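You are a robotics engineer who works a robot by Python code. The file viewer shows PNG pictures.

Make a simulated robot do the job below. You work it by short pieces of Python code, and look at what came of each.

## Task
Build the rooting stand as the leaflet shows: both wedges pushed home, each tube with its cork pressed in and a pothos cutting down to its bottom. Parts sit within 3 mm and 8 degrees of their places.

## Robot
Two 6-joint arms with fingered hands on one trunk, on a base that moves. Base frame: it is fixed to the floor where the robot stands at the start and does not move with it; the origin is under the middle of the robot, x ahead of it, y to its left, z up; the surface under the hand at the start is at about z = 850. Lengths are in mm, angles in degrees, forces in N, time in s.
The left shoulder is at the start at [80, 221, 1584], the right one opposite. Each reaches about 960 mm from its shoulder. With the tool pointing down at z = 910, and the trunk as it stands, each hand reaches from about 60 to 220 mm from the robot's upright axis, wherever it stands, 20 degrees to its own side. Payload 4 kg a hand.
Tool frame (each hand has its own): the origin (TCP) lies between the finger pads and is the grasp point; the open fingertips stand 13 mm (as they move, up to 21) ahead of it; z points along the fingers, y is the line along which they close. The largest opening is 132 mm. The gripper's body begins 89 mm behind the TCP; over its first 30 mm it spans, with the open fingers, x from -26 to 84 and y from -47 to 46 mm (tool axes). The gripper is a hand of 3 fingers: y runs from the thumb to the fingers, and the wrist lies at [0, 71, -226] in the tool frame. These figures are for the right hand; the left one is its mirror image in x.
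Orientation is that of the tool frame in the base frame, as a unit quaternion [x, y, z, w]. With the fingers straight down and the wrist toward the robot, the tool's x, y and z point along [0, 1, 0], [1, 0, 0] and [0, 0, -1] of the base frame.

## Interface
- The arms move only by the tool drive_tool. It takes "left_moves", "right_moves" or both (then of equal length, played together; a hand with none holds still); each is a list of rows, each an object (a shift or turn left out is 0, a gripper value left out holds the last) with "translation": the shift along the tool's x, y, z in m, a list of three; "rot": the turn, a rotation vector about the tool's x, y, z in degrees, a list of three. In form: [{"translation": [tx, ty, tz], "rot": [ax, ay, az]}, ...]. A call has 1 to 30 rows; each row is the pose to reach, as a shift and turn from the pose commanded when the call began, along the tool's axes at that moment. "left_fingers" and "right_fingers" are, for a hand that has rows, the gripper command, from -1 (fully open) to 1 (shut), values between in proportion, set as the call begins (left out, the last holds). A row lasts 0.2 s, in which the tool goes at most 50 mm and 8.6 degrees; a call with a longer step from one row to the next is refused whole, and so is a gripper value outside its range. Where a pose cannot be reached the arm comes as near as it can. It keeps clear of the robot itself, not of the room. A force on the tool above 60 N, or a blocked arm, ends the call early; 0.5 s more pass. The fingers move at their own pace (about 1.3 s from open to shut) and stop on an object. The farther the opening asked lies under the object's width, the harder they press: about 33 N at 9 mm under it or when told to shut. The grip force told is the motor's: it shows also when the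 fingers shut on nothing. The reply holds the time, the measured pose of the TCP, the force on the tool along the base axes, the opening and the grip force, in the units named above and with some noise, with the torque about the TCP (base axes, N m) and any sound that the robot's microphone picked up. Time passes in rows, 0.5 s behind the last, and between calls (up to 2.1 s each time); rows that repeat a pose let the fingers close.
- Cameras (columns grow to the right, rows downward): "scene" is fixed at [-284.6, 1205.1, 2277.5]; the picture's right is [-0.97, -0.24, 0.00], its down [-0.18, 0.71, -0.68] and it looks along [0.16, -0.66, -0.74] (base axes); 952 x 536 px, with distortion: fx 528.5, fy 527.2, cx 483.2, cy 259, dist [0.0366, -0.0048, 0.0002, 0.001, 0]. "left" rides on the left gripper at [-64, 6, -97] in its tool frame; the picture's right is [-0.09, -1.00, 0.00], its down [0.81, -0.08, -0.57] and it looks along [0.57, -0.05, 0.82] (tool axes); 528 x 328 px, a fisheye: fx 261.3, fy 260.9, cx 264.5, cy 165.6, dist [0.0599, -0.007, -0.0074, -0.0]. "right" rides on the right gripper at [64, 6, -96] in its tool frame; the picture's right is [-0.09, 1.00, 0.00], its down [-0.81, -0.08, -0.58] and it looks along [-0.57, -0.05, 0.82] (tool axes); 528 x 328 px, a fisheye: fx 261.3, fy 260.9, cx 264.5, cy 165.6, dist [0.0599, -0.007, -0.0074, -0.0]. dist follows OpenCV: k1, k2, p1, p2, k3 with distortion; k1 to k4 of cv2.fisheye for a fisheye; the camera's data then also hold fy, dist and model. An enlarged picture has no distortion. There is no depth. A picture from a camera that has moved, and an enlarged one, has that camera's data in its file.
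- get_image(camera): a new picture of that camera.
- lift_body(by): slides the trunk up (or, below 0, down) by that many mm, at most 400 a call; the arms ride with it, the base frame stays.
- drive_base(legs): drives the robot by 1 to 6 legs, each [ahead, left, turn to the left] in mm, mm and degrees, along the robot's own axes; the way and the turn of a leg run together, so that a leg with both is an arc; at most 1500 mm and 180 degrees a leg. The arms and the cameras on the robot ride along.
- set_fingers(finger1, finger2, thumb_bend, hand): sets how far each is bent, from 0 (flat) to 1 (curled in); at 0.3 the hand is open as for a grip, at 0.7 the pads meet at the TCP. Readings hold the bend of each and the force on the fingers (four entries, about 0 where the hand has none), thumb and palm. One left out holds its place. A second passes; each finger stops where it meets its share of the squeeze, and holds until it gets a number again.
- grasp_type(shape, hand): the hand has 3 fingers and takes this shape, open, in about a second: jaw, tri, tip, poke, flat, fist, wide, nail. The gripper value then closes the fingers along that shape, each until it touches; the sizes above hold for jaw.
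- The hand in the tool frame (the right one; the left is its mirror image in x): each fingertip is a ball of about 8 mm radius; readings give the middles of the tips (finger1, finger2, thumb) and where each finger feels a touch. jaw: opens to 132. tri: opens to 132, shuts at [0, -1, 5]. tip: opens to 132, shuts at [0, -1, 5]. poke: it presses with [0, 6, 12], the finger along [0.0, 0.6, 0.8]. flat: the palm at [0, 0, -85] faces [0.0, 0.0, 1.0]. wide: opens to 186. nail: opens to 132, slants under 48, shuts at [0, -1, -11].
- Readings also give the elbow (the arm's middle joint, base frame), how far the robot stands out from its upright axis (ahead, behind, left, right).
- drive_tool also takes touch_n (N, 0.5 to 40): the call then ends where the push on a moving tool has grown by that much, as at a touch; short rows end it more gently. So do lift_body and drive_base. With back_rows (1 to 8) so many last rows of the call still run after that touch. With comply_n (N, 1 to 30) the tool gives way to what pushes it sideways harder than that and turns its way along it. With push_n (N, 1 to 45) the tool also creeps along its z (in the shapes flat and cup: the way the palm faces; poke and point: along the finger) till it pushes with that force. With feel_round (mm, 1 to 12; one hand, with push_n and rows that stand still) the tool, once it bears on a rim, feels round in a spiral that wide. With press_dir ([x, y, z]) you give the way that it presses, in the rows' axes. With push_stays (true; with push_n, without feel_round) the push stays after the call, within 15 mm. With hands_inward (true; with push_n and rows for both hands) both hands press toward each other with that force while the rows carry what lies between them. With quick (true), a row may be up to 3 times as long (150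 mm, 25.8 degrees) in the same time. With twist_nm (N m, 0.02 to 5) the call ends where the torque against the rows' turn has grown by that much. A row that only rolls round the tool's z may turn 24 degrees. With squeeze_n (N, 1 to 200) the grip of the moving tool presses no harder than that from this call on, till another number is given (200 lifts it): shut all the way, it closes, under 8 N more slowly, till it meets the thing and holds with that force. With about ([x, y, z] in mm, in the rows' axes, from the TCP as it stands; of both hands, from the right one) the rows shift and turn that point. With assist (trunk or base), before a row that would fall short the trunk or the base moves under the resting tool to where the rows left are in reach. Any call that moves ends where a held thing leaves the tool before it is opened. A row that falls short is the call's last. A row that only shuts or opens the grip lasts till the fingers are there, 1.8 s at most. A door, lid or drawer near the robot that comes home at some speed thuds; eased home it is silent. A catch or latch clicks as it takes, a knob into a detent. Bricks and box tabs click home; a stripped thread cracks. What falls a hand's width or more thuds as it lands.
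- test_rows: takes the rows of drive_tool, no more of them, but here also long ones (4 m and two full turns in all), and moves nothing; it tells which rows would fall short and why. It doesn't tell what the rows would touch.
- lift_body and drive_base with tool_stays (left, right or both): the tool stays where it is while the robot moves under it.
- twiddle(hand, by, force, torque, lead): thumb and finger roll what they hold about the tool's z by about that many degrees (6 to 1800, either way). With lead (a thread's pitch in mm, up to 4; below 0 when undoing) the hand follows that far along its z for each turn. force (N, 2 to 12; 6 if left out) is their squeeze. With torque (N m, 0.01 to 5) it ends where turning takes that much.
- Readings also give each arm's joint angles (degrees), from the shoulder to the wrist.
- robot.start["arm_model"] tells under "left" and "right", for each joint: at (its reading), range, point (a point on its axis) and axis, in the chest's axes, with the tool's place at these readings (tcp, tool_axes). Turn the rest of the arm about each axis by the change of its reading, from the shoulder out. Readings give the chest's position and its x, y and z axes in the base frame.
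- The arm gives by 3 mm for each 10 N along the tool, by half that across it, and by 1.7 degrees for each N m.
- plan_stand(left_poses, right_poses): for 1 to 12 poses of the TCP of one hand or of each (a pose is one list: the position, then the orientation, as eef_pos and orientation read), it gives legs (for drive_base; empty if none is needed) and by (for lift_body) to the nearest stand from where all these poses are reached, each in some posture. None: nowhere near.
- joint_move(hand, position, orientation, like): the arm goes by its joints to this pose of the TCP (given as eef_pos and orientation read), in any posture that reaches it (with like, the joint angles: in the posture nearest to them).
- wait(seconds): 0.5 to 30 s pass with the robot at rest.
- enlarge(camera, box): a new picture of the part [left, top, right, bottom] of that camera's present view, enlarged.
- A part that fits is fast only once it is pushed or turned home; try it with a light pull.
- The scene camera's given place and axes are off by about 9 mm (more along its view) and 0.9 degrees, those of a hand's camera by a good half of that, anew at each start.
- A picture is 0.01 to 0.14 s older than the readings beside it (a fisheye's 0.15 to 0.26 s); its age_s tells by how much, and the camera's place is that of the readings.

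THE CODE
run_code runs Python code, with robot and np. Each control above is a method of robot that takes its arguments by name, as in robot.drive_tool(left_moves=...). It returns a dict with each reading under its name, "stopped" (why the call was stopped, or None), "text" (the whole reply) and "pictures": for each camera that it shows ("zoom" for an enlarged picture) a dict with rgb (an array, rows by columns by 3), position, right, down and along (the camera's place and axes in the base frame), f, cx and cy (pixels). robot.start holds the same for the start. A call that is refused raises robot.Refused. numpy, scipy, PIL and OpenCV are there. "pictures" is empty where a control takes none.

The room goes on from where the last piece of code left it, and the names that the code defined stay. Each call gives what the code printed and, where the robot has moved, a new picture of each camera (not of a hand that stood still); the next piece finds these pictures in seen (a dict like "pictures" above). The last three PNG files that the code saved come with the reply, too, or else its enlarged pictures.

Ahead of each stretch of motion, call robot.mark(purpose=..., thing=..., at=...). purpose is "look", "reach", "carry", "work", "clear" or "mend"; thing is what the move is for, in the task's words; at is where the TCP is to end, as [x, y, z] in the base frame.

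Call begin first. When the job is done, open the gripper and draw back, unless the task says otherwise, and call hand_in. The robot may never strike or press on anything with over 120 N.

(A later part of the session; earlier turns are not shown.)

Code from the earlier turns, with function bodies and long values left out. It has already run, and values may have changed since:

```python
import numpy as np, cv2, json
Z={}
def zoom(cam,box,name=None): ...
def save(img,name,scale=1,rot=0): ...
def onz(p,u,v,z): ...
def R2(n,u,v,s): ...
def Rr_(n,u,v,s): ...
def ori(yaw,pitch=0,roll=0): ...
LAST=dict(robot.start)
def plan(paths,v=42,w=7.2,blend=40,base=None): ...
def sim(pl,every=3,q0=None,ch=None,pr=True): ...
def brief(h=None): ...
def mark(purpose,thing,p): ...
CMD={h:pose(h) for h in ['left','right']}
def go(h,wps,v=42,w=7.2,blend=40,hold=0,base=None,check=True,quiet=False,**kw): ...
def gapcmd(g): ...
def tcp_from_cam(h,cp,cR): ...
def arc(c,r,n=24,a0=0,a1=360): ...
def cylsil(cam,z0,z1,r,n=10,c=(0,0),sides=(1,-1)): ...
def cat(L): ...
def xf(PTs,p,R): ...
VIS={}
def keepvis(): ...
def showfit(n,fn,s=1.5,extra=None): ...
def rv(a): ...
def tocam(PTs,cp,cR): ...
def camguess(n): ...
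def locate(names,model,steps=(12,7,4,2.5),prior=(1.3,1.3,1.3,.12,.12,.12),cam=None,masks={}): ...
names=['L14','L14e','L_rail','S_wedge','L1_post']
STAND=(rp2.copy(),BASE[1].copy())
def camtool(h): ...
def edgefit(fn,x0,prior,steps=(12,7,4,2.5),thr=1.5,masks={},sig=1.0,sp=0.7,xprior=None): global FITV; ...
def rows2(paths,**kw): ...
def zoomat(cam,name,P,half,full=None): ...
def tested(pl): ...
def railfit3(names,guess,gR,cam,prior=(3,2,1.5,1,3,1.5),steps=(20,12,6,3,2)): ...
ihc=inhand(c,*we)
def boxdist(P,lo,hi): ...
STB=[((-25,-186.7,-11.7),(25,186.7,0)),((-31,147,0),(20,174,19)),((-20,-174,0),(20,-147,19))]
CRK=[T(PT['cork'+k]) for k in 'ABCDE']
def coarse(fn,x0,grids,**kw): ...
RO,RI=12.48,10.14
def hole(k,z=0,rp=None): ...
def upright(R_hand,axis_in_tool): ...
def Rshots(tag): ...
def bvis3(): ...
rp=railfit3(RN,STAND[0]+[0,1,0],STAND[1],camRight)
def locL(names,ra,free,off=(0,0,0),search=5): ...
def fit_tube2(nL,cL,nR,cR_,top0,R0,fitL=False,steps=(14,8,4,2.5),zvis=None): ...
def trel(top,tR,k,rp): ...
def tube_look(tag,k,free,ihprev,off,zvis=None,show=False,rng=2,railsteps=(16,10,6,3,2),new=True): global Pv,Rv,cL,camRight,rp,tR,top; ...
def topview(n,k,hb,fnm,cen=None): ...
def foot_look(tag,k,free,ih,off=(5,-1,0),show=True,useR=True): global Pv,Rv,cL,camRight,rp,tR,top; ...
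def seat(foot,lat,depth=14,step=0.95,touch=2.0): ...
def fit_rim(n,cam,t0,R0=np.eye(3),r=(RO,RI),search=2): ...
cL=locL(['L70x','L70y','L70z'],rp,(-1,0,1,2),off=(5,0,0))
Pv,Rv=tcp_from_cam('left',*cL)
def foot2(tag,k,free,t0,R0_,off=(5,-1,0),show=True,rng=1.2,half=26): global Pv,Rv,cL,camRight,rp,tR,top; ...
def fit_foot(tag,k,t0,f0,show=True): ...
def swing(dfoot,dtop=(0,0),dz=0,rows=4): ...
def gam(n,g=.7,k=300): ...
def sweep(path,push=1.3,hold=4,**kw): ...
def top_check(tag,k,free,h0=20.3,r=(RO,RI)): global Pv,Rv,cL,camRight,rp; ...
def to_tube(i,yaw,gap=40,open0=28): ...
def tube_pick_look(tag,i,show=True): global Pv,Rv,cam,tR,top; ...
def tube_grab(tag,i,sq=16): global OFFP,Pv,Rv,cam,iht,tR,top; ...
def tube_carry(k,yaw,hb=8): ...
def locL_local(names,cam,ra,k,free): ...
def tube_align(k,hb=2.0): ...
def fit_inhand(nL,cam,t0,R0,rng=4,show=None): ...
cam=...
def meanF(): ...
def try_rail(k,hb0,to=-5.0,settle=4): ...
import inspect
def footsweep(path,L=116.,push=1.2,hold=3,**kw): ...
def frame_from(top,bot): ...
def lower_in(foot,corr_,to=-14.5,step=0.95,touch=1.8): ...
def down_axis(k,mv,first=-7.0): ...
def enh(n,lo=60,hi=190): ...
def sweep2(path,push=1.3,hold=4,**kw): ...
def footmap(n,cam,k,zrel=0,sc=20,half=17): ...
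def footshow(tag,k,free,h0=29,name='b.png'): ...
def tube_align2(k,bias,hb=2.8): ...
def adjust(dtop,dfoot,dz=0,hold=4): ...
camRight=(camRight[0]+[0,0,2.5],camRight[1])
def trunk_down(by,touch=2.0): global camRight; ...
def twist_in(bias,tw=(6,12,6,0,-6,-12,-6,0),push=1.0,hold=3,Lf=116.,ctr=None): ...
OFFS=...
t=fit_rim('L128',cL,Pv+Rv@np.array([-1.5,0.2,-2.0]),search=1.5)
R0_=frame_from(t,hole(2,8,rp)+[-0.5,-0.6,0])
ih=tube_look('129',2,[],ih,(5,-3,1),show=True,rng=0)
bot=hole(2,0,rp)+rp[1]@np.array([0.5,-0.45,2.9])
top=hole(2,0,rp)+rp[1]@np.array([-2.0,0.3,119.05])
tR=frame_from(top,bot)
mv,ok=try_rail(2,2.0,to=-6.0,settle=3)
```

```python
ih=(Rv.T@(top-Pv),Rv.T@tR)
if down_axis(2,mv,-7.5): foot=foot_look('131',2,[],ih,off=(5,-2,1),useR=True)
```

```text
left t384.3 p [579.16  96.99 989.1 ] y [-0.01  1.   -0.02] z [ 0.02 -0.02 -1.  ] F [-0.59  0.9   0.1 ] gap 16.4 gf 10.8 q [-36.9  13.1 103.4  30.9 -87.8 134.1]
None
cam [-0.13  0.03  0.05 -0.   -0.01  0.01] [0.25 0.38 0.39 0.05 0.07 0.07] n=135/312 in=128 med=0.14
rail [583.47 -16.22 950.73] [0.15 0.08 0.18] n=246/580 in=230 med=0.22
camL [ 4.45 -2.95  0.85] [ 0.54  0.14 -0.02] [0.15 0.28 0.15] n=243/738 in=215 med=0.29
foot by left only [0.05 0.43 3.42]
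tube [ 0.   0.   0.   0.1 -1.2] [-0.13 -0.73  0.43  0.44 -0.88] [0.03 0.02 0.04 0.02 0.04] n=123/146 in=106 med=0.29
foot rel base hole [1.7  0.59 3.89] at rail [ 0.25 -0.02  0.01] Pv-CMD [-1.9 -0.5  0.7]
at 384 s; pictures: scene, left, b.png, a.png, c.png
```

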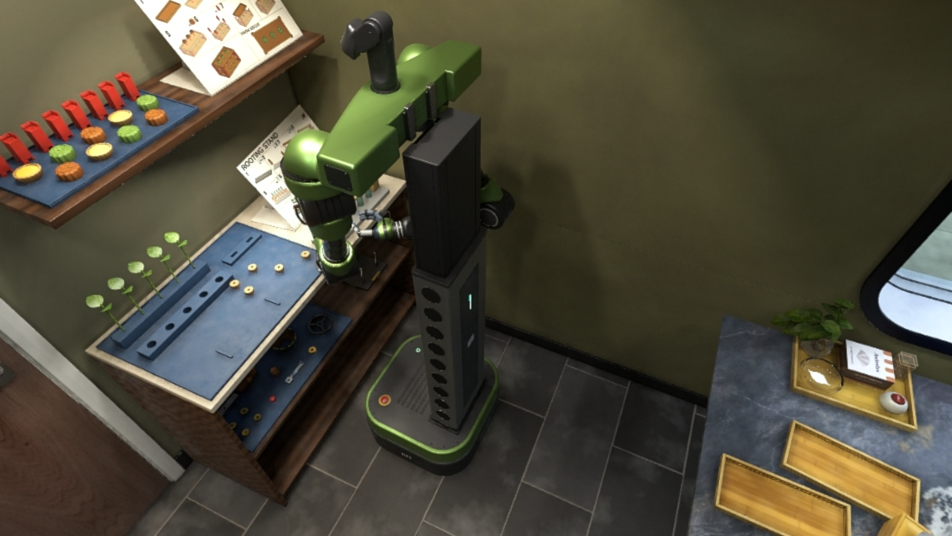

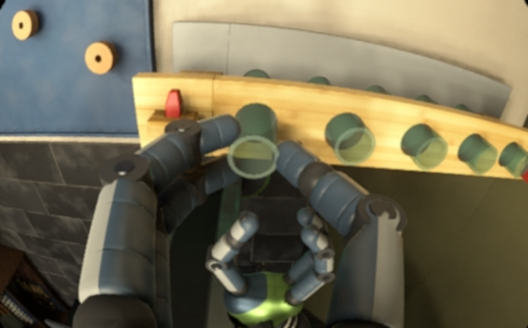

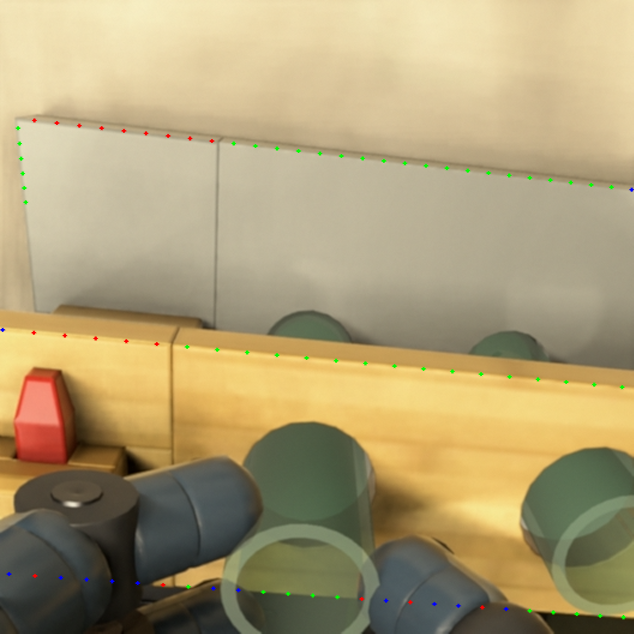

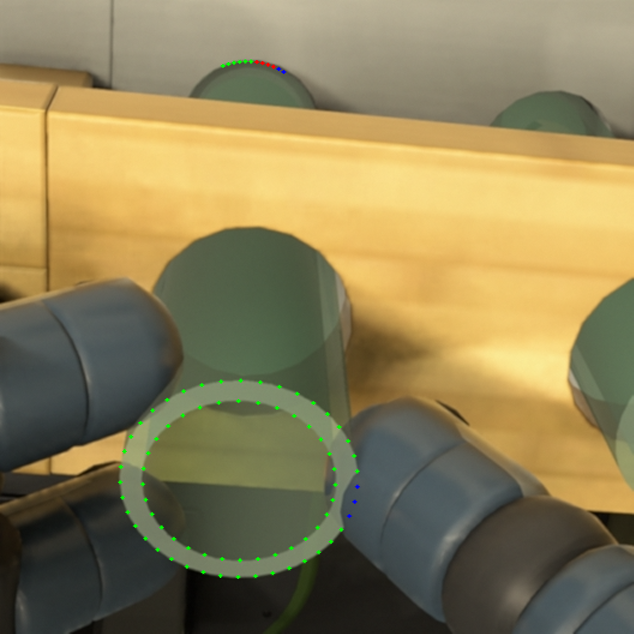

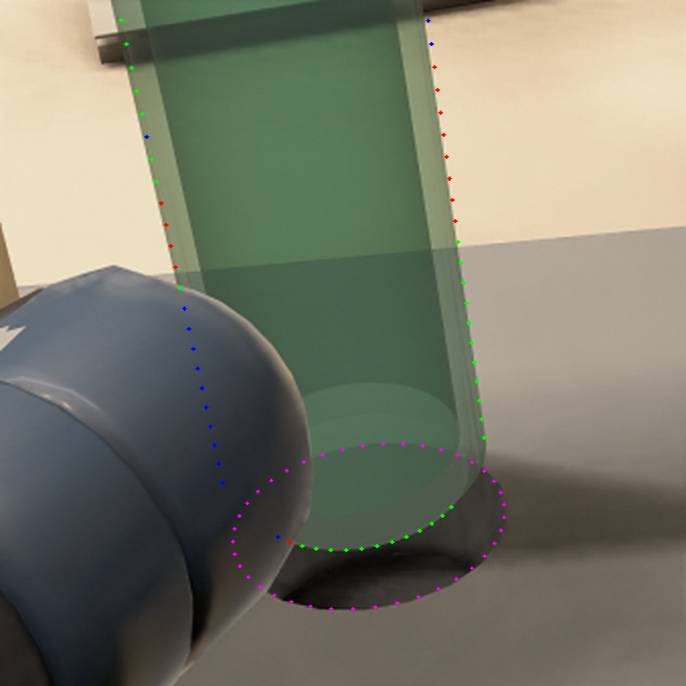

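```python
fz=lower_in(foot,(-1.9,-0.4),to=-13.5);t=footshow('132',2,[],h0=34.2+fz)
```

```text
left t389.0 p [579.75  96.09 971.1 ] y [-0.01  1.   -0.03] z [-0.   -0.03 -1.  ] F [ 0.49 -0.41  1.4 ] gap 16.3 gf 11.6 q [-36.2  12.9 100.5  32.5 -85.9 132.8]
None went [  0.59  -0.9  -18.  ] foot z -14.1
cam [ 0.09  0.04 -0.03 -0.    0.   -0.01] [0.25 0.38 0.39 0.05 0.07 0.07] n=135/312 in=123 med=0.15
rail [583.48 -16.17 950.71] [0.14 0.07 0.17] n=238/580 in=221 med=0.23
camL [ 4.24 -2.94  1.88] [ 0.75  0.13 -0.13] [0.16 0.33 0.19] n=208/738 in=190 med=0.30
rim n=69/72 in=68 med=0.14
top rel rail hole [ 0.47 -0.76 20.82] foot z -12.8 in tool [-1.1 -0.2 -1.3] Pv-CMD [-1.6 -1.3  2.1]
at 389 s; pictures: scene, left, a.png, b.png
```

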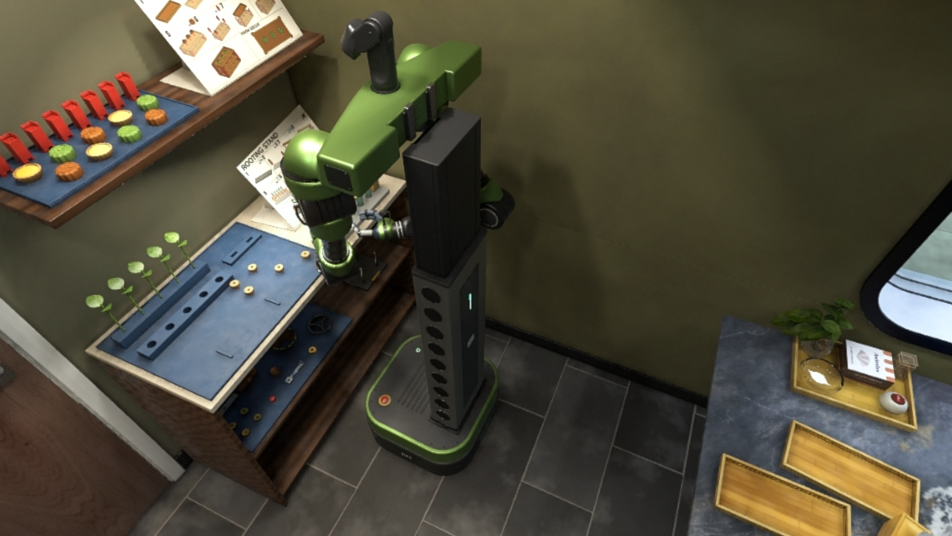

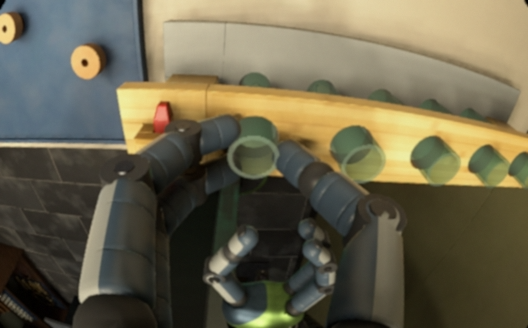

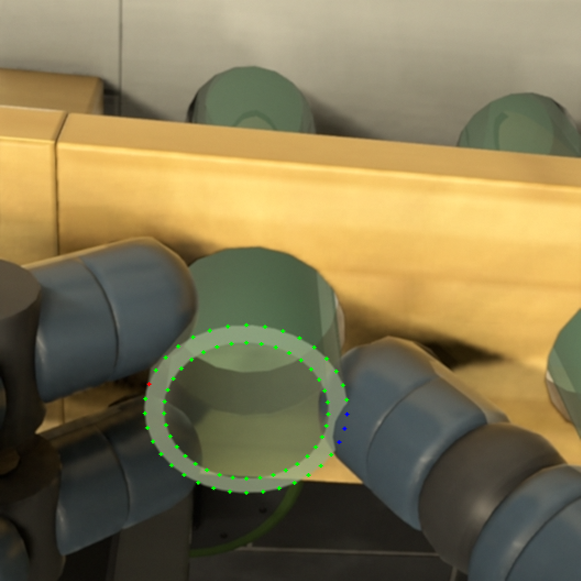

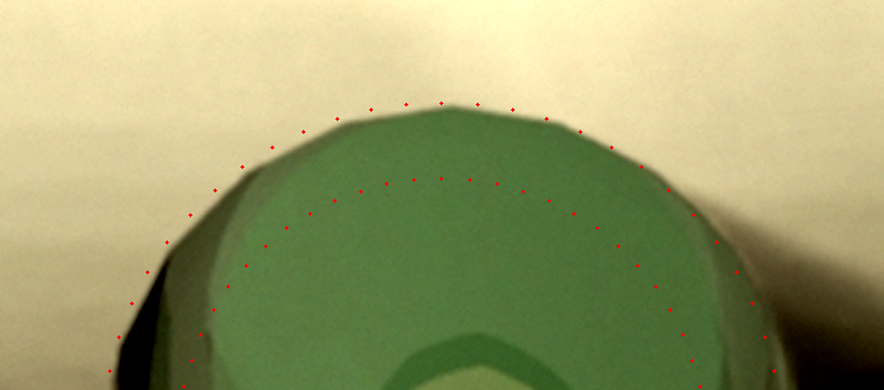

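```python
zoomat('right','R133',hole(2,18,rp)+[0,15,0],55);save(Z['R133'],'a.png',1.3)
zoomat('right','R133c',[602.1,238.1,868],22);save(Z['R133c'],'b.png',1.3)
zoomat('left','L133c',[602.1,238.1,872],28);save(Z['L133c'],'c.png',1.3)
print(CRK)
```

```text
[array([724.52, 368.74, 877.04]), array([641.99, 329.64, 877.07]), array([726.17, 451.22, 877.05]), array([664.29, 451.66, 877.06]), array([602.05, 238.12, 877.07])]
at 389 s; pictures: a.png, b.png, c.png
```

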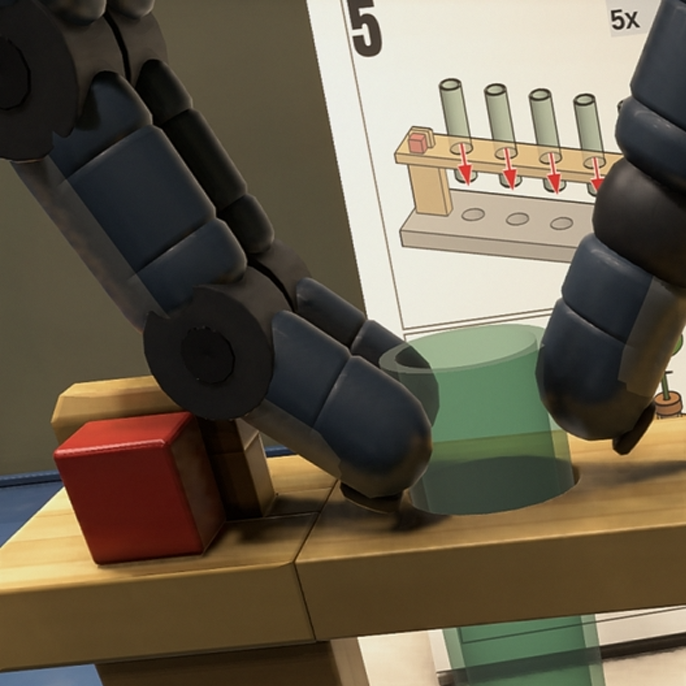

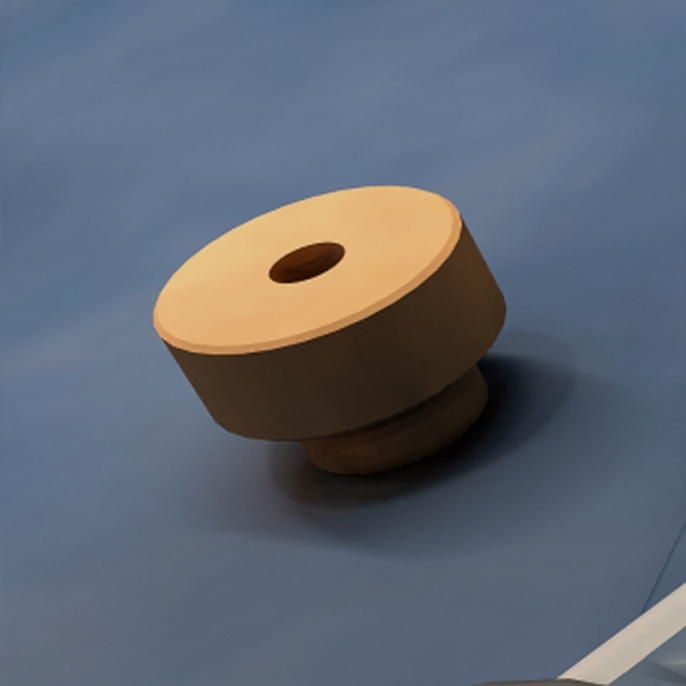

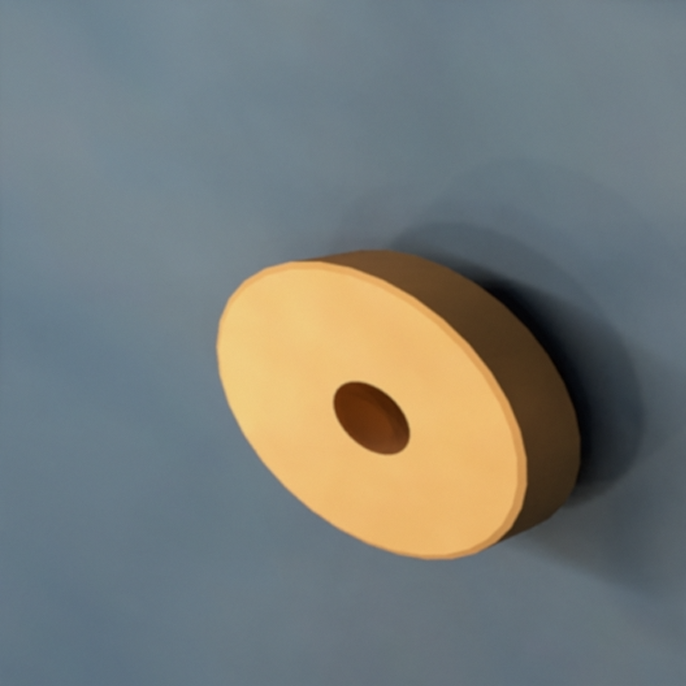

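```python
save(gam('R133c',0.5,330),'a.png',1.8)
```

```text
at 389 s; pictures: a.png
```

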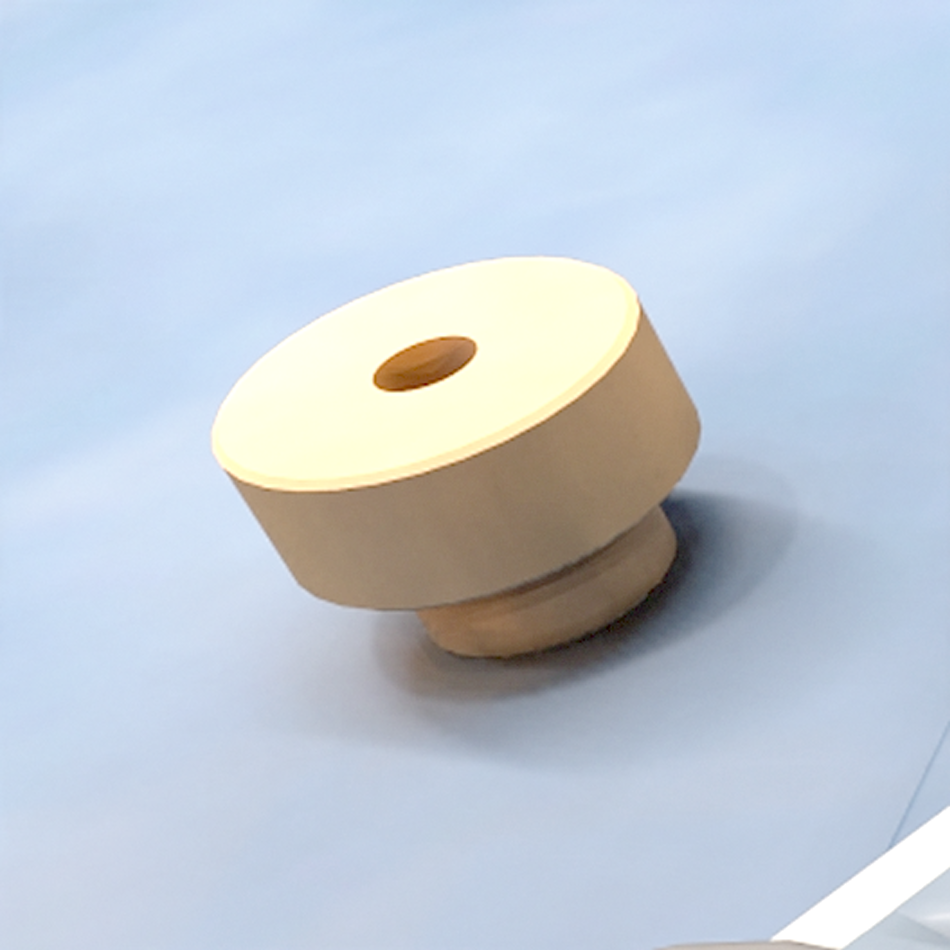

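```python
def ray(n,cam,uv):
    p=Z[n];d=np.array([(uv[0]-p['cx'])/p['f'],(uv[1]-p['cy'])/p['f'],1.]);d=cam[1]@d;return cam[0],d/np.linalg.norm(d)
def tri2(rays):
    A=sum(np.eye(3)-np.outer(d,d) for o,d in rays);b=sum((np.eye(3)-np.outer(d,d))@o for o,d in rays);P=np.linalg.solve(A,b)
    return P,[np.linalg.norm(np.cross(P-o,d)).round(2) for o,d in rays]
c0,e_=tri2([ray('R133c',camRight,np.array([307,262.5])/1.3),ray('L133c',cL,np.array([372,418])/1.3)]);print(c0,e_)
def corkvis(a,Rh,Hh,rb,ch=0.5,plug=None):
    az=np.degrees(np.arctan2(a[1],a[0]))
    m=[arc((0,0,0),rb,20),arc((0,0,0),Rh-ch,20,az+100,az+260),arc((0,0,-ch),Rh,24,az-75,az+75),cylsil(a,-Hh+1.2,-1.5,Rh,6),arc((0,0,-Hh),Rh,20,az-65,az+65)]
    if plug: m.append(arc((0,0,-plug[1]),plug[0],14,az-50,az+50))
    return cat(m)
def fn(x):
    c=c0+x[:3];return {'R133c':tocam(xf(corkvis(camRight[0]-c,14+x[3],10+x[4],3.35+x[5],plug=(9+x[6],20.4+x[7])),c,np.eye(3)),*camRight),
      'L133c':tocam(xf(corkvis(cL[0]-c,14+x[3],10+x[4],3.35+x[5]),c+[x[8],x[9],0],np.eye(3)),*cL)}
x,sd,info=edgefit(fn,np.zeros(10),[1,1,1,1,2,.5,2,1,.5,.5],steps=(16,10,6,3,2),thr=0.5);keepvis();print(c0+x[:3],x.round(2),sd.round(2),info)
showfit('R133c','a.png',1.5);showfit('L133c','b.png',1.3);VIS.clear()
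```

```text
[602.39 239.67 876.85] [np.float64(0.49), np.float64(0.49)]
[602.67 239.42 876.47] [ 0.29 -0.25 -0.38  0.66  1.41  0.18 -0.32  0.44 -0.47  0.92] [0.34 0.27 0.22 0.03 0.04 0.03 0.35 0.24 0.4  0.12] n=188/206 in=167 med=0.34
at 389 s; pictures: a.png, b.png
```

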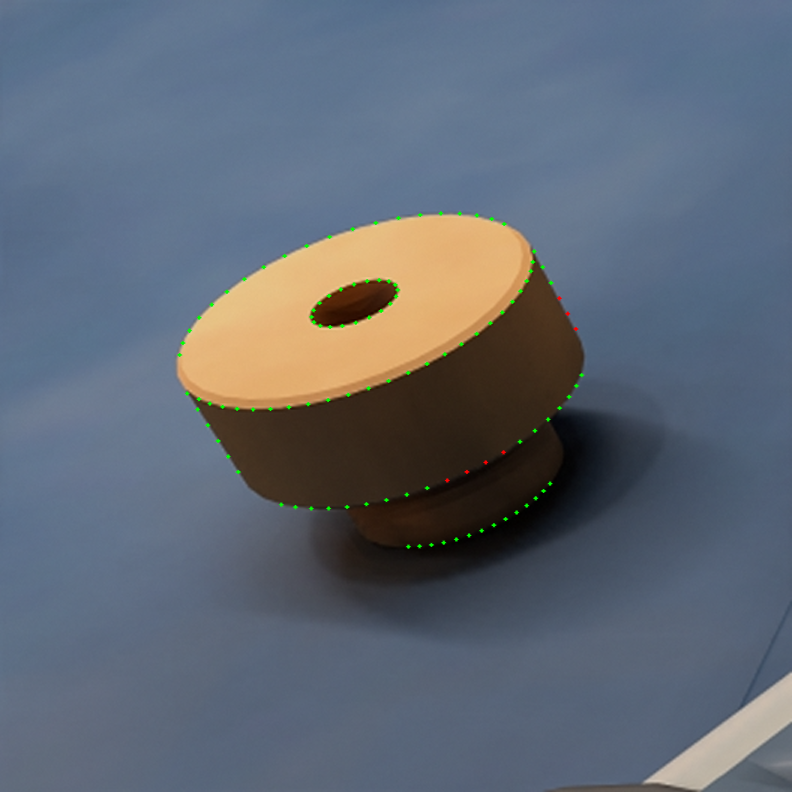

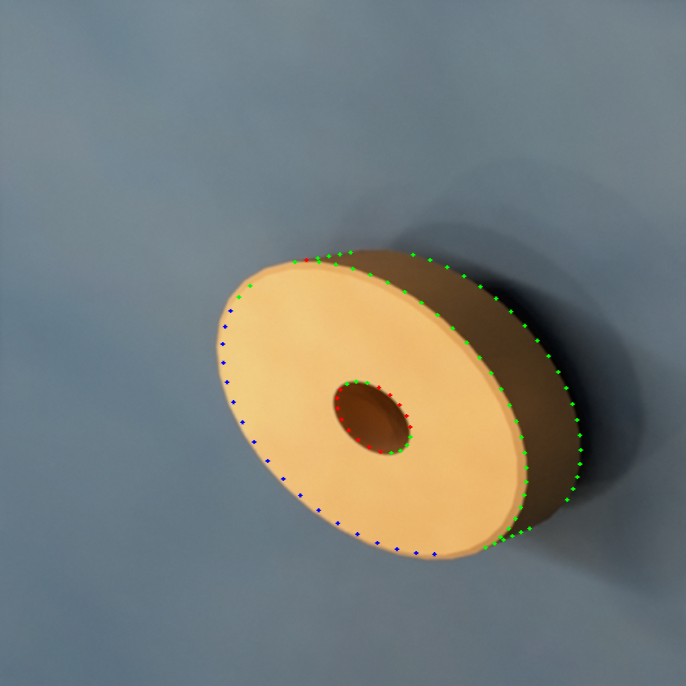

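```python
CR,CH,CB,CT=14.68,11.4,3.53,20.8
GC=np.array([-0.8,1.5,-0.3])
print(STB)
def handpts(gap):
    y=gap/2+8.6;P=[]
    for x in (-12,12): P+=[(x,y,5,8.6),(x,y+3,11,5),(x,y+11,-1,8.8),(x,y*.85+25,-7,9.5),(x,y*.7+39,-27,10),(x,y*.55+51,-48,11.5),(x,y*.3+48,-70,11.5)]
    P+=[(0,-y,4,8.6),(0,-y-4,10,5),(0,-y-7,-8,9),(0,-y*.85-17,-20,10),(0,-y*.7-29,-38,10.5),(0,-y*.55-40,-55,12),(0,-y*.3-38,-75,12)]
    return np.array(P,float)
def handclear(pl,h,gap,cyl=(),boxes=None):
    H=handpts(gap);out=[]
    for p,R in zip(pl[h][2],pl[h][3]):
        Pw=H[:,:3]@R.T+p;P=(Pw-STAND[0])@STAND[1];d=[(boxdist(P,*b)-H[:,3]).min() for b in (boxes or STB)]
        for c,r_ in cyl:
            dr=np.maximum(np.linalg.norm(Pw[:,:2]-c[:2],axis=1)-r_,0);dz=np.maximum(Pw[:,2]-c[2],0);d.append((np.hypot(dr,dz)-H[:,3]).min())
        out.append(min(d))
    return np.round(out).astype(int)
TUBS=lambda nc:[(hole(k,20+(CH if k<nc else 0),rp),CR if k<nc else RO) for k in range(-2,3)]
CRK[4]=np.array([602.5,239.2,876.6])
OFFC=np.array([5.0,-1.0,0.5])
p0,R0=CMD['left'];R1=ori(118);g=CRK[4]-R1@GC+np.array([1.5,0.5,0.5])
WL=[(p0+[0,0,36],R0,14),(np.array([606,240,1000.]),R1,45),(g+[0,0,26],R1,10),(g,R1)]
pl=plan({'left':WL},base=CMD);print(tested(pl),len(pl['left'][2]));print(handclear(pl,'left',44,TUBS(-2)));print(np.round(pl['left'][2]));sim(pl,3)
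```

```text
[((-25, -186.7, -11.7), (25, 186.7, 0)), ((-31, 147, 0), (20, 174, 19)), ((-20, -174, 0), (20, -147, 19))]
True 9
[-2 18 21 18 36 32 21 17 18]
[[ 583.   97.  984.]
 [ 586.  115. 1004.]
 [ 592.  152. 1003.]
 [ 598.  188. 1002.]
 [ 603.  224.  993.]
 [ 605.  239.  957.]
 [ 604.  238.  916.]
 [ 604.  238.  888.]
 [ 604.  238.  877.]]
l 0 [583  97 984] q [-36  15 100  33 -88 133] m26 e0.0 dq2 el [ 319  362 1099] wr [ 584  172 1208]
l 3 [ 598  188 1002] q [-27   9 112  28 -90 142] m25 e0.0 dq3 el [ 295  397 1087] wr [ 576  257 1227]
l 6 [604 238 916] q [-21   1 105  26 -76 140] m32 e0.0 dq6 el [ 255  422 1078] wr [ 571  301 1142]
l 8 [604 238 877] q [-21   1 100  27 -70 137] m35 e0.0 dq1 el [ 251  424 1077] wr [ 571  300 1102]
left rows 9 min margin 24.4 max step 6.2
at 389 s; pictures: scene
```

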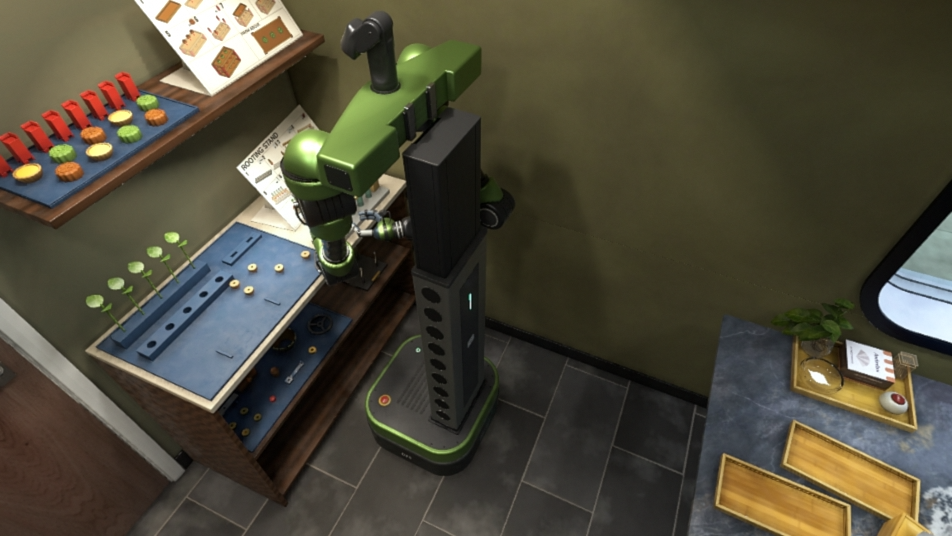

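```python
def fit_cork(n,cam,c0,R0=np.eye(3),search=4,prior=(2,2,2,.3,.3),show='a.png',side=True,zs=(-3,-1.5,0,1.5,3)):
    def fn(x):
        R=rv([x[3],x[4],0])@R0;c=c0+x[:3];a=R.T@(cam[0]-c);az=np.degrees(np.arctan2(a[1],a[0]))
        m=[arc((0,0,0),CB,20),arc((0,0,-0.35),CR-0.1,20,az+110,az+250),arc((0,0,-.5),CR,24,az-70,az+70)]
        if side: m+=[arc((0,0,-CH),CR,16,az-45,az+45)]
        return {n:tocam(xf(cat(m),c,R),*cam)}
    x0=np.zeros(5)
    if search:
        g=np.arange(-search,search+.1,.7);x0,s=coarse(fn,x0,{0:g,1:g,2:list(zs)})
    x,sd,info=edgefit(fn,x0,prior,steps=(10,6,3,2),thr=0.8);keepvis();R=rv([x[3],x[4],0])@R0;print('cork',(c0+x[:3]).round(2),R[:,2].round(3),sd.round(2),info)
    if show: showfit(n,show,1.2)
    VIS.clear();return c0+x[:3],R
def cork_pick_look(tag,i):
    global cam,Pv,Rv,ck,kR
    Z['L'+tag]=zoom('left',[195,85,315,205]);cam=camguess('L'+tag);Pv,Rv=tcp_from_cam('left',*cam)
    ck,kR=fit_cork('L'+tag,cam,Pv+Rv@(GC+[0,0,4]),search=5);print('in tool',(Rv.T@(ck-Pv)).round(2),'CMD-Pv',(CMD['left'][0]-Pv).round(1),'true-CMD',(CRK[i]-(ck-Pv)-CMD['left'][0]).round(1))
p0,R0=CMD['left'];mark('clear','tube 5',p0+[0,0,36])
r=rows2({'left':[(p0+[0,0,0.5],R0),(p0+[0,0,3],R0),(p0+[0,0,16],R0)]},left_fingers=gapcmd(24));brief('left')
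g=CRK[4]-R1@GC+np.array([1.5,0.5,4.0])
WL=[(p0+[0,0,38],R0,12),(np.array([606,240,1000.]),R1,45),(g+[0,0,24],R1,10),(g,R1)]
mark('reach','cork 1',CRK[4]);r=go('left',WL,hold=3,fingers=gapcmd(44),quiet=True);brief('left');cork_pick_look('134',4)
```

```text
left t390.7 p [580.12  95.24 986.1 ] y [-0.01  1.   -0.03] z [-0.01 -0.03 -1.  ] F [0.39 0.08 0.8 ] gap 23.6 gf 0.2 q [-36.1  13.7 102.1  32.5 -88.  134. ]
left t393.2 p [599.19 237.42 882.1 ] y [-0.47  0.88 -0.01] z [ 0.   -0.01 -1.  ] F [ 0.2  -0.47  0.7 ] gap 44.0 gf 0.1 q [-21.6  -0.6 102.2  26.6 -70.8 137.8]
Traceback (most recent call last):
  File "code233", line 21, in <module>
    mark('reach','cork 1',CRK[4]);r=go('left',WL,hold=3,fingers=gapcmd(44),quiet=True);brief('left');cork_pick_look('134',4)
                                                                                                     ~~~~~~~~~~~~~~^^^^^^^^^
  File "code233", line 15, in cork_pick_look
    Z['L'+tag]=zoom('left',[195,85,315,205]);cam=camguess('L'+tag);Pv,Rv=tcp_from_cam('left',*cam)
                                                                         ~~~~~~~~~~~~^^^^^^^^^^^^^
  File "code29", line 16, in tcp_from_cam
    t,Rm=camtool(h);R=cR@Rm.T;return cp-R@t,R
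         ~~~~~~~^^^
  File "code59", line 4, in camtool
    return (CT.copy(),R) if h=='left' else (t,R)
            ^^^^^^^
AttributeError: 'float' object has no attribute 'copy'
at 393 s; pictures: scene, left, 1112_zoom.png
```

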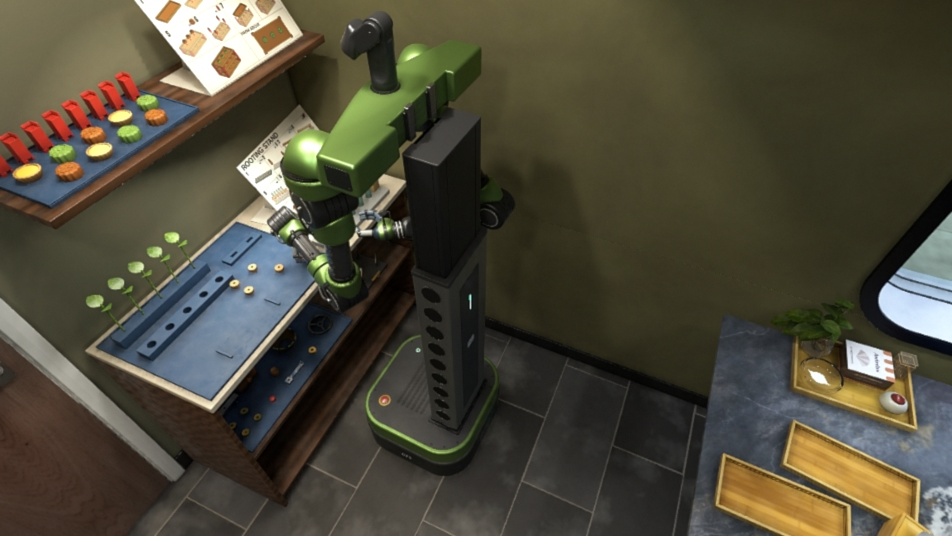

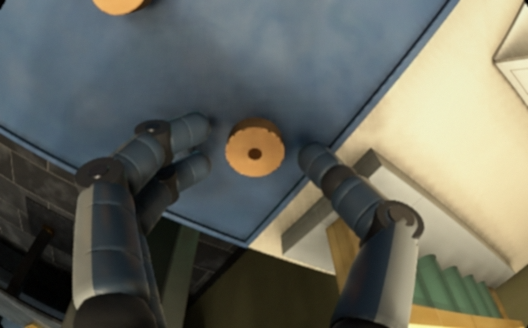

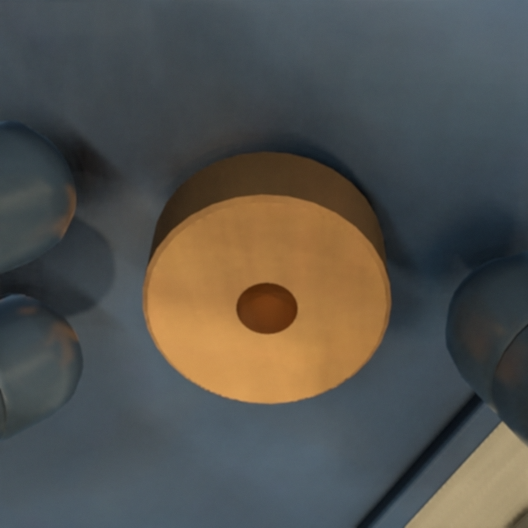

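```python
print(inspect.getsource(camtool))
import types
for nm,f in list(globals().items()):
    if isinstance(f,types.FunctionType):
        def names(co):
            s=set(co.co_names)
            for c in co.co_consts:
                if isinstance(c,types.CodeType): s|=names(c)
            return s
        hit=names(f.__code__)&{'CT','CR','CH','CB','GC','TUBS','OFFC','ray','tri2','enh','adjust','ck','kR'}
        if hit: print(nm,hit)
print(Rv.T@(cL[0]-Pv),(Rv.T@cL[1]).round(4))
```

```text
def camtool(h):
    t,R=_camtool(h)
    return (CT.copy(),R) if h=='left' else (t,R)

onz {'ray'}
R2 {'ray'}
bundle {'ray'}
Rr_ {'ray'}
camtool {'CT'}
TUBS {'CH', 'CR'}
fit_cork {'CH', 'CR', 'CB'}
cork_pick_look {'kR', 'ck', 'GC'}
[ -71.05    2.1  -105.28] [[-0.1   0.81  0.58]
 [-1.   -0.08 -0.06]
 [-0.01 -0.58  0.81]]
at 393 s; pictures: none, as the robot has not moved
```

```python
CT=Rv.T@(cL[0]-Pv);CTsave=CT.copy();CKT=20.8;rayc=ray
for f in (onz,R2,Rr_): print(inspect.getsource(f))
cork_pick_look('134',4);print(LAST['left_fingertips'])
```

```text
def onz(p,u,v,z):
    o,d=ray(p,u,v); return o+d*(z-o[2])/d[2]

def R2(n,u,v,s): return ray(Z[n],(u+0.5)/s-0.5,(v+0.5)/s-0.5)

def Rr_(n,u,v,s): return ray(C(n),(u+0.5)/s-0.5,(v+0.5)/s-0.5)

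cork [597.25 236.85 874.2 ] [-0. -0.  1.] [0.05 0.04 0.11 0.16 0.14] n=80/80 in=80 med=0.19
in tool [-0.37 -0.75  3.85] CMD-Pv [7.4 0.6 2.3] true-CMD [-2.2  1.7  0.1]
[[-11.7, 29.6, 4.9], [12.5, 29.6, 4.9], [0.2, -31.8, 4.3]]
at 393 s; pictures: a.png
```

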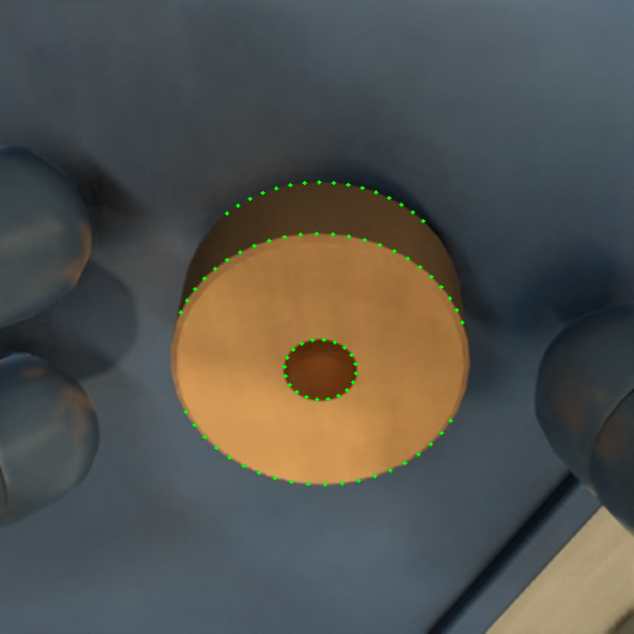

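```python
def ray(p,u,v):
    d=np.array(p['right'])*(u-p['cx'])/p['f']+np.array(p['down'])*(v-p['cy'])/p['f']+np.array(p['along']);return np.array(p['position'],float),d/np.linalg.norm(d)
def cork_grab(tag,sq=24):
    global cam,Pv,Rv,ck,kR,ihc
    d=(ck-Rv@GC)-Pv;p0,R0=CMD['left']
    r=rows2({'left':[(p0+d*.8,R0),(p0+d,R0)]})
    r=rows2({'left':[(p0+d,R0)]*6},left_fingers=1,squeeze_n=sq);brief('left');print(LAST['left_fingertips'],LAST['left_finger forces'])
    Z['L'+tag]=zoom('left',[195,85,315,205]);cam=camguess('L'+tag);Pv,Rv=tcp_from_cam('left',*cam)
    ck,kR=fit_cork('L'+tag,cam,Pv+Rv@(GC+[-0.5,-0.5,-1]),search=2,prior=(2,2,2,2,2));ihc=(Rv.T@(ck-Pv),Rv.T@kR);print('in tool',ihc[0].round(2),ihc[1][:,2].round(3))
    return LAST['left_finger forces'][4]>5 and min(LAST['left_finger forces'][:2])>2
ok=cork_grab('135');print(ok)
```

```text
left t396.3 p [600.84 235.3  877.4 ] y [-0.47  0.88 -0.01] z [ 0.   -0.01 -1.  ] F [-0.41  0.53  0.5 ] gap 21.7 gf 23.9 q [-21.8  -0.3 101.3  26.6 -70.1 137.7]
[[-11.7, 18.2, 5.0], [11.8, 18.5, 4.9], [-0.4, -17.9, 2.0]] [13.4, 11.1, 0.0, 0.1, 22.7, 0.1]
cork [596.54 238.66 876.25] [-0.04  0.07  1.  ] [0.06 0.04 0.11 0.2  0.15] n=78/80 in=77 med=0.14
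in tool [-0.07  3.18 -1.18] [ 0.01  0.07 -1.  ]
True
at 396 s; pictures: scene, left, a.png
```

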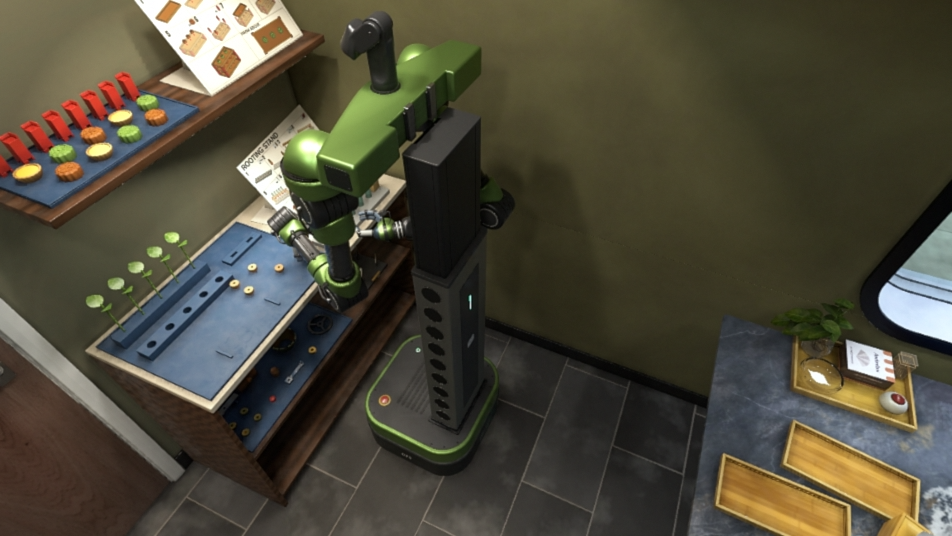

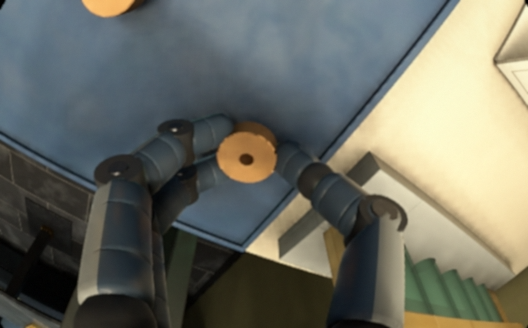

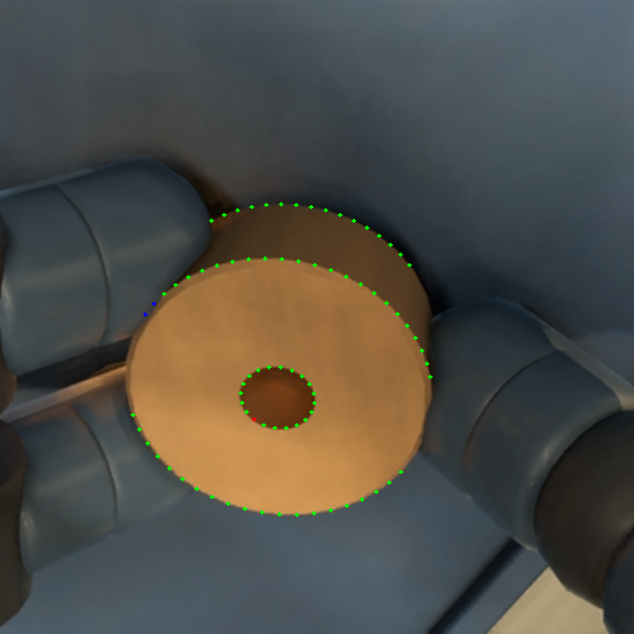

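```python
def cork_carry(k,yaw,hov=6,via=None,dry=False):
    Rh=upright(ori(yaw),ihc[1][:,2]);ph=hole(k,20+CKT+hov,rp)-Rh@ihc[0]+OFFS
    p0,R0=CMD['left']
    WL=(via or [(np.array([p0[0]+4,p0[1]+2,1020.]),R0,50)])+[(ph+[6,22,24],Rh,22),(ph,Rh)]
    pl=plan({'left':WL},base=CMD)
    if not tested(pl): sim(pl,3);raise RuntimeError
    cyl=TUBS(k);print('hand',handclear(pl,'left',24,cyl));print('plug bottom over rail',np.round(pl['left'][2][:,2]-20-rp[0][2]).astype(int),'u',np.round(pl['left'][2][:,1]).astype(int))
    if dry: sim(pl,3);return
    mark('carry','cork',ph);r=go('left',WL,hold=5,quiet=True);brief('left');return r
OFFS=np.array([1.5,0.0,-0.5]);cork_carry(-2,104,dry=True)
```

```text
hand [18 26 42 51 38 35 35 34 34 34 33 32 18 12]
plug bottom over rail [-79 -44  -3  36  49  49  49  49  49  49  49  48  33  25] u [ 236  236  237  226  188  146  105   64   23  -19  -60 -101 -124 -132]
l 0 [605 236 892] q [-21   1 102  26 -73 138] m33 e0.0 dq2 el [ 253  422 1077] wr [ 572  298 1118]
l 3 [ 608  226 1007] q [-23   7 115  24 -89 147] m24 e0.0 dq5 el [ 289  407 1084] wr [ 575  288 1233]
l 6 [ 603  105 1020] q [-37  17 104  19 -87 154] m17 e0.0 dq4 el [ 328  352 1104] wr [ 578  165 1247]
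l 9 [ 597  -19 1020] q [-47  30  84  15 -80 157] m14 e0.0 dq7 el [ 358  279 1144] wr [ 580   38 1249]
l 12 [ 589 -124 1003] q [-54  43  58  14 -68 157] m14 e0.0 dq7 el [ 377  208 1205] wr [ 578  -70 1233]
l 13 [ 587 -132  995] q [-55  44  55  14 -66 157] m14 e0.0 dq3 el [ 377  203 1210] wr [ 576  -78 1225]
left rows 14 min margin 14.7 max step 10.4
at 396 s; pictures: scene
```

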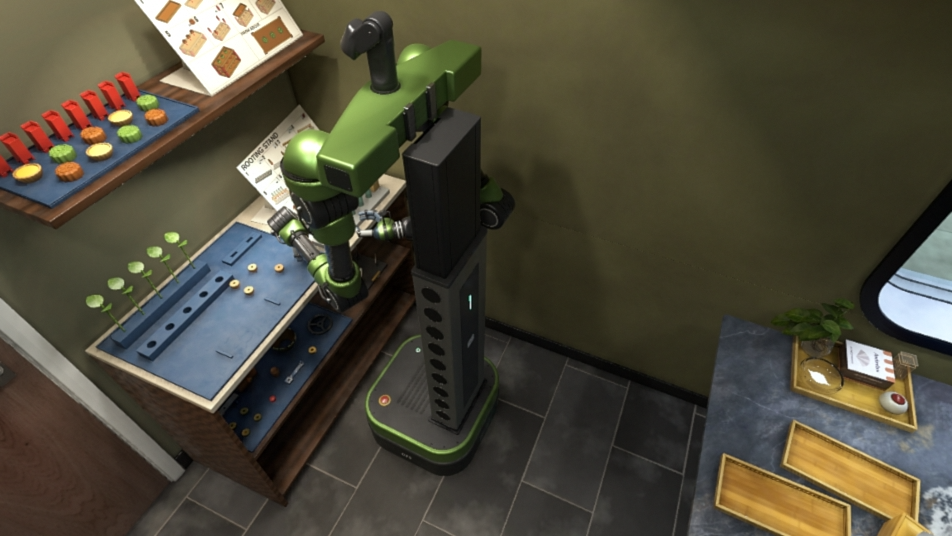

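```python
def cork_shots(tag,k):
    global cL,Pv,Rv,rp,camRight
    Z['L'+tag]=zoom('left',[200,75,315,200]);Z['L%sx'%tag]=zoom('left',[0,0,200,130]);Z['L%sy'%tag]=zoom('left',[170,10,350,150]);Z['L%sz'%tag]=zoom('left',[328,40,528,240]);RN=Rshots(tag)
    camRight=locate(RN,bvis3(),prior=(1,1,1,.15,.15,.15),steps=(12,6,4,2.5),cam=camRight);rp=railfit3(RN,*rp,camRight,steps=(16,10,6,3,2));VIS.clear()
    cL=locL(['L%sx'%tag,'L%sy'%tag,'L%sz'%tag],rp,[],off=(5,-1,1));VIS.clear();Pv,Rv=tcp_from_cam('left',*cL)
    zoomat('right','R'+tag,hole(k,27,rp),30 if k>-2 else 24);print('Pv-CMD',(Pv-CMD['left'][0]).round(1))
r=cork_carry(-2,104);cork_shots('136',-2);save(Z['L136'],'a.png',1.3);save(Z['R136'],'b.png',1.3)
```

```text
hand [18 26 42 51 38 35 35 34 34 34 33 32 18 12]
plug bottom over rail [-79 -44  -3  36  49  49  49  49  49  49  49  48  33  25] u [ 236  236  237  226  188  146  105   64   23  -19  -60 -101 -124 -132]
left t400.2 p [ 583.6  -132.46  999.1 ] y [-0.24  0.97  0.06] z [-0.02  0.06 -1.  ] F [ 0.65 -0.69  0.5 ] gap 21.8 gf 24.4 q [-55.5  42.9  58.1  13.4 -66.9 158.2]
cam [ 0.12 -0.7  -0.11  0.01  0.01 -0.  ] [0.25 0.39 0.4  0.06 0.07 0.07] n=134/312 in=126 med=0.16
rail [583.5  -16.2  950.69] [0.12 0.18 0.21] n=246/580 in=236 med=0.26
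camL [ 5.19 -0.92 -0.9 ] [0.01 0.15 0.26] [0.18 0.38 0.2 ] n=239/738 in=226 med=0.22
Pv-CMD [-0.5 -0.7  1.4]
at 400 s; pictures: scene, left, a.png, b.png
```

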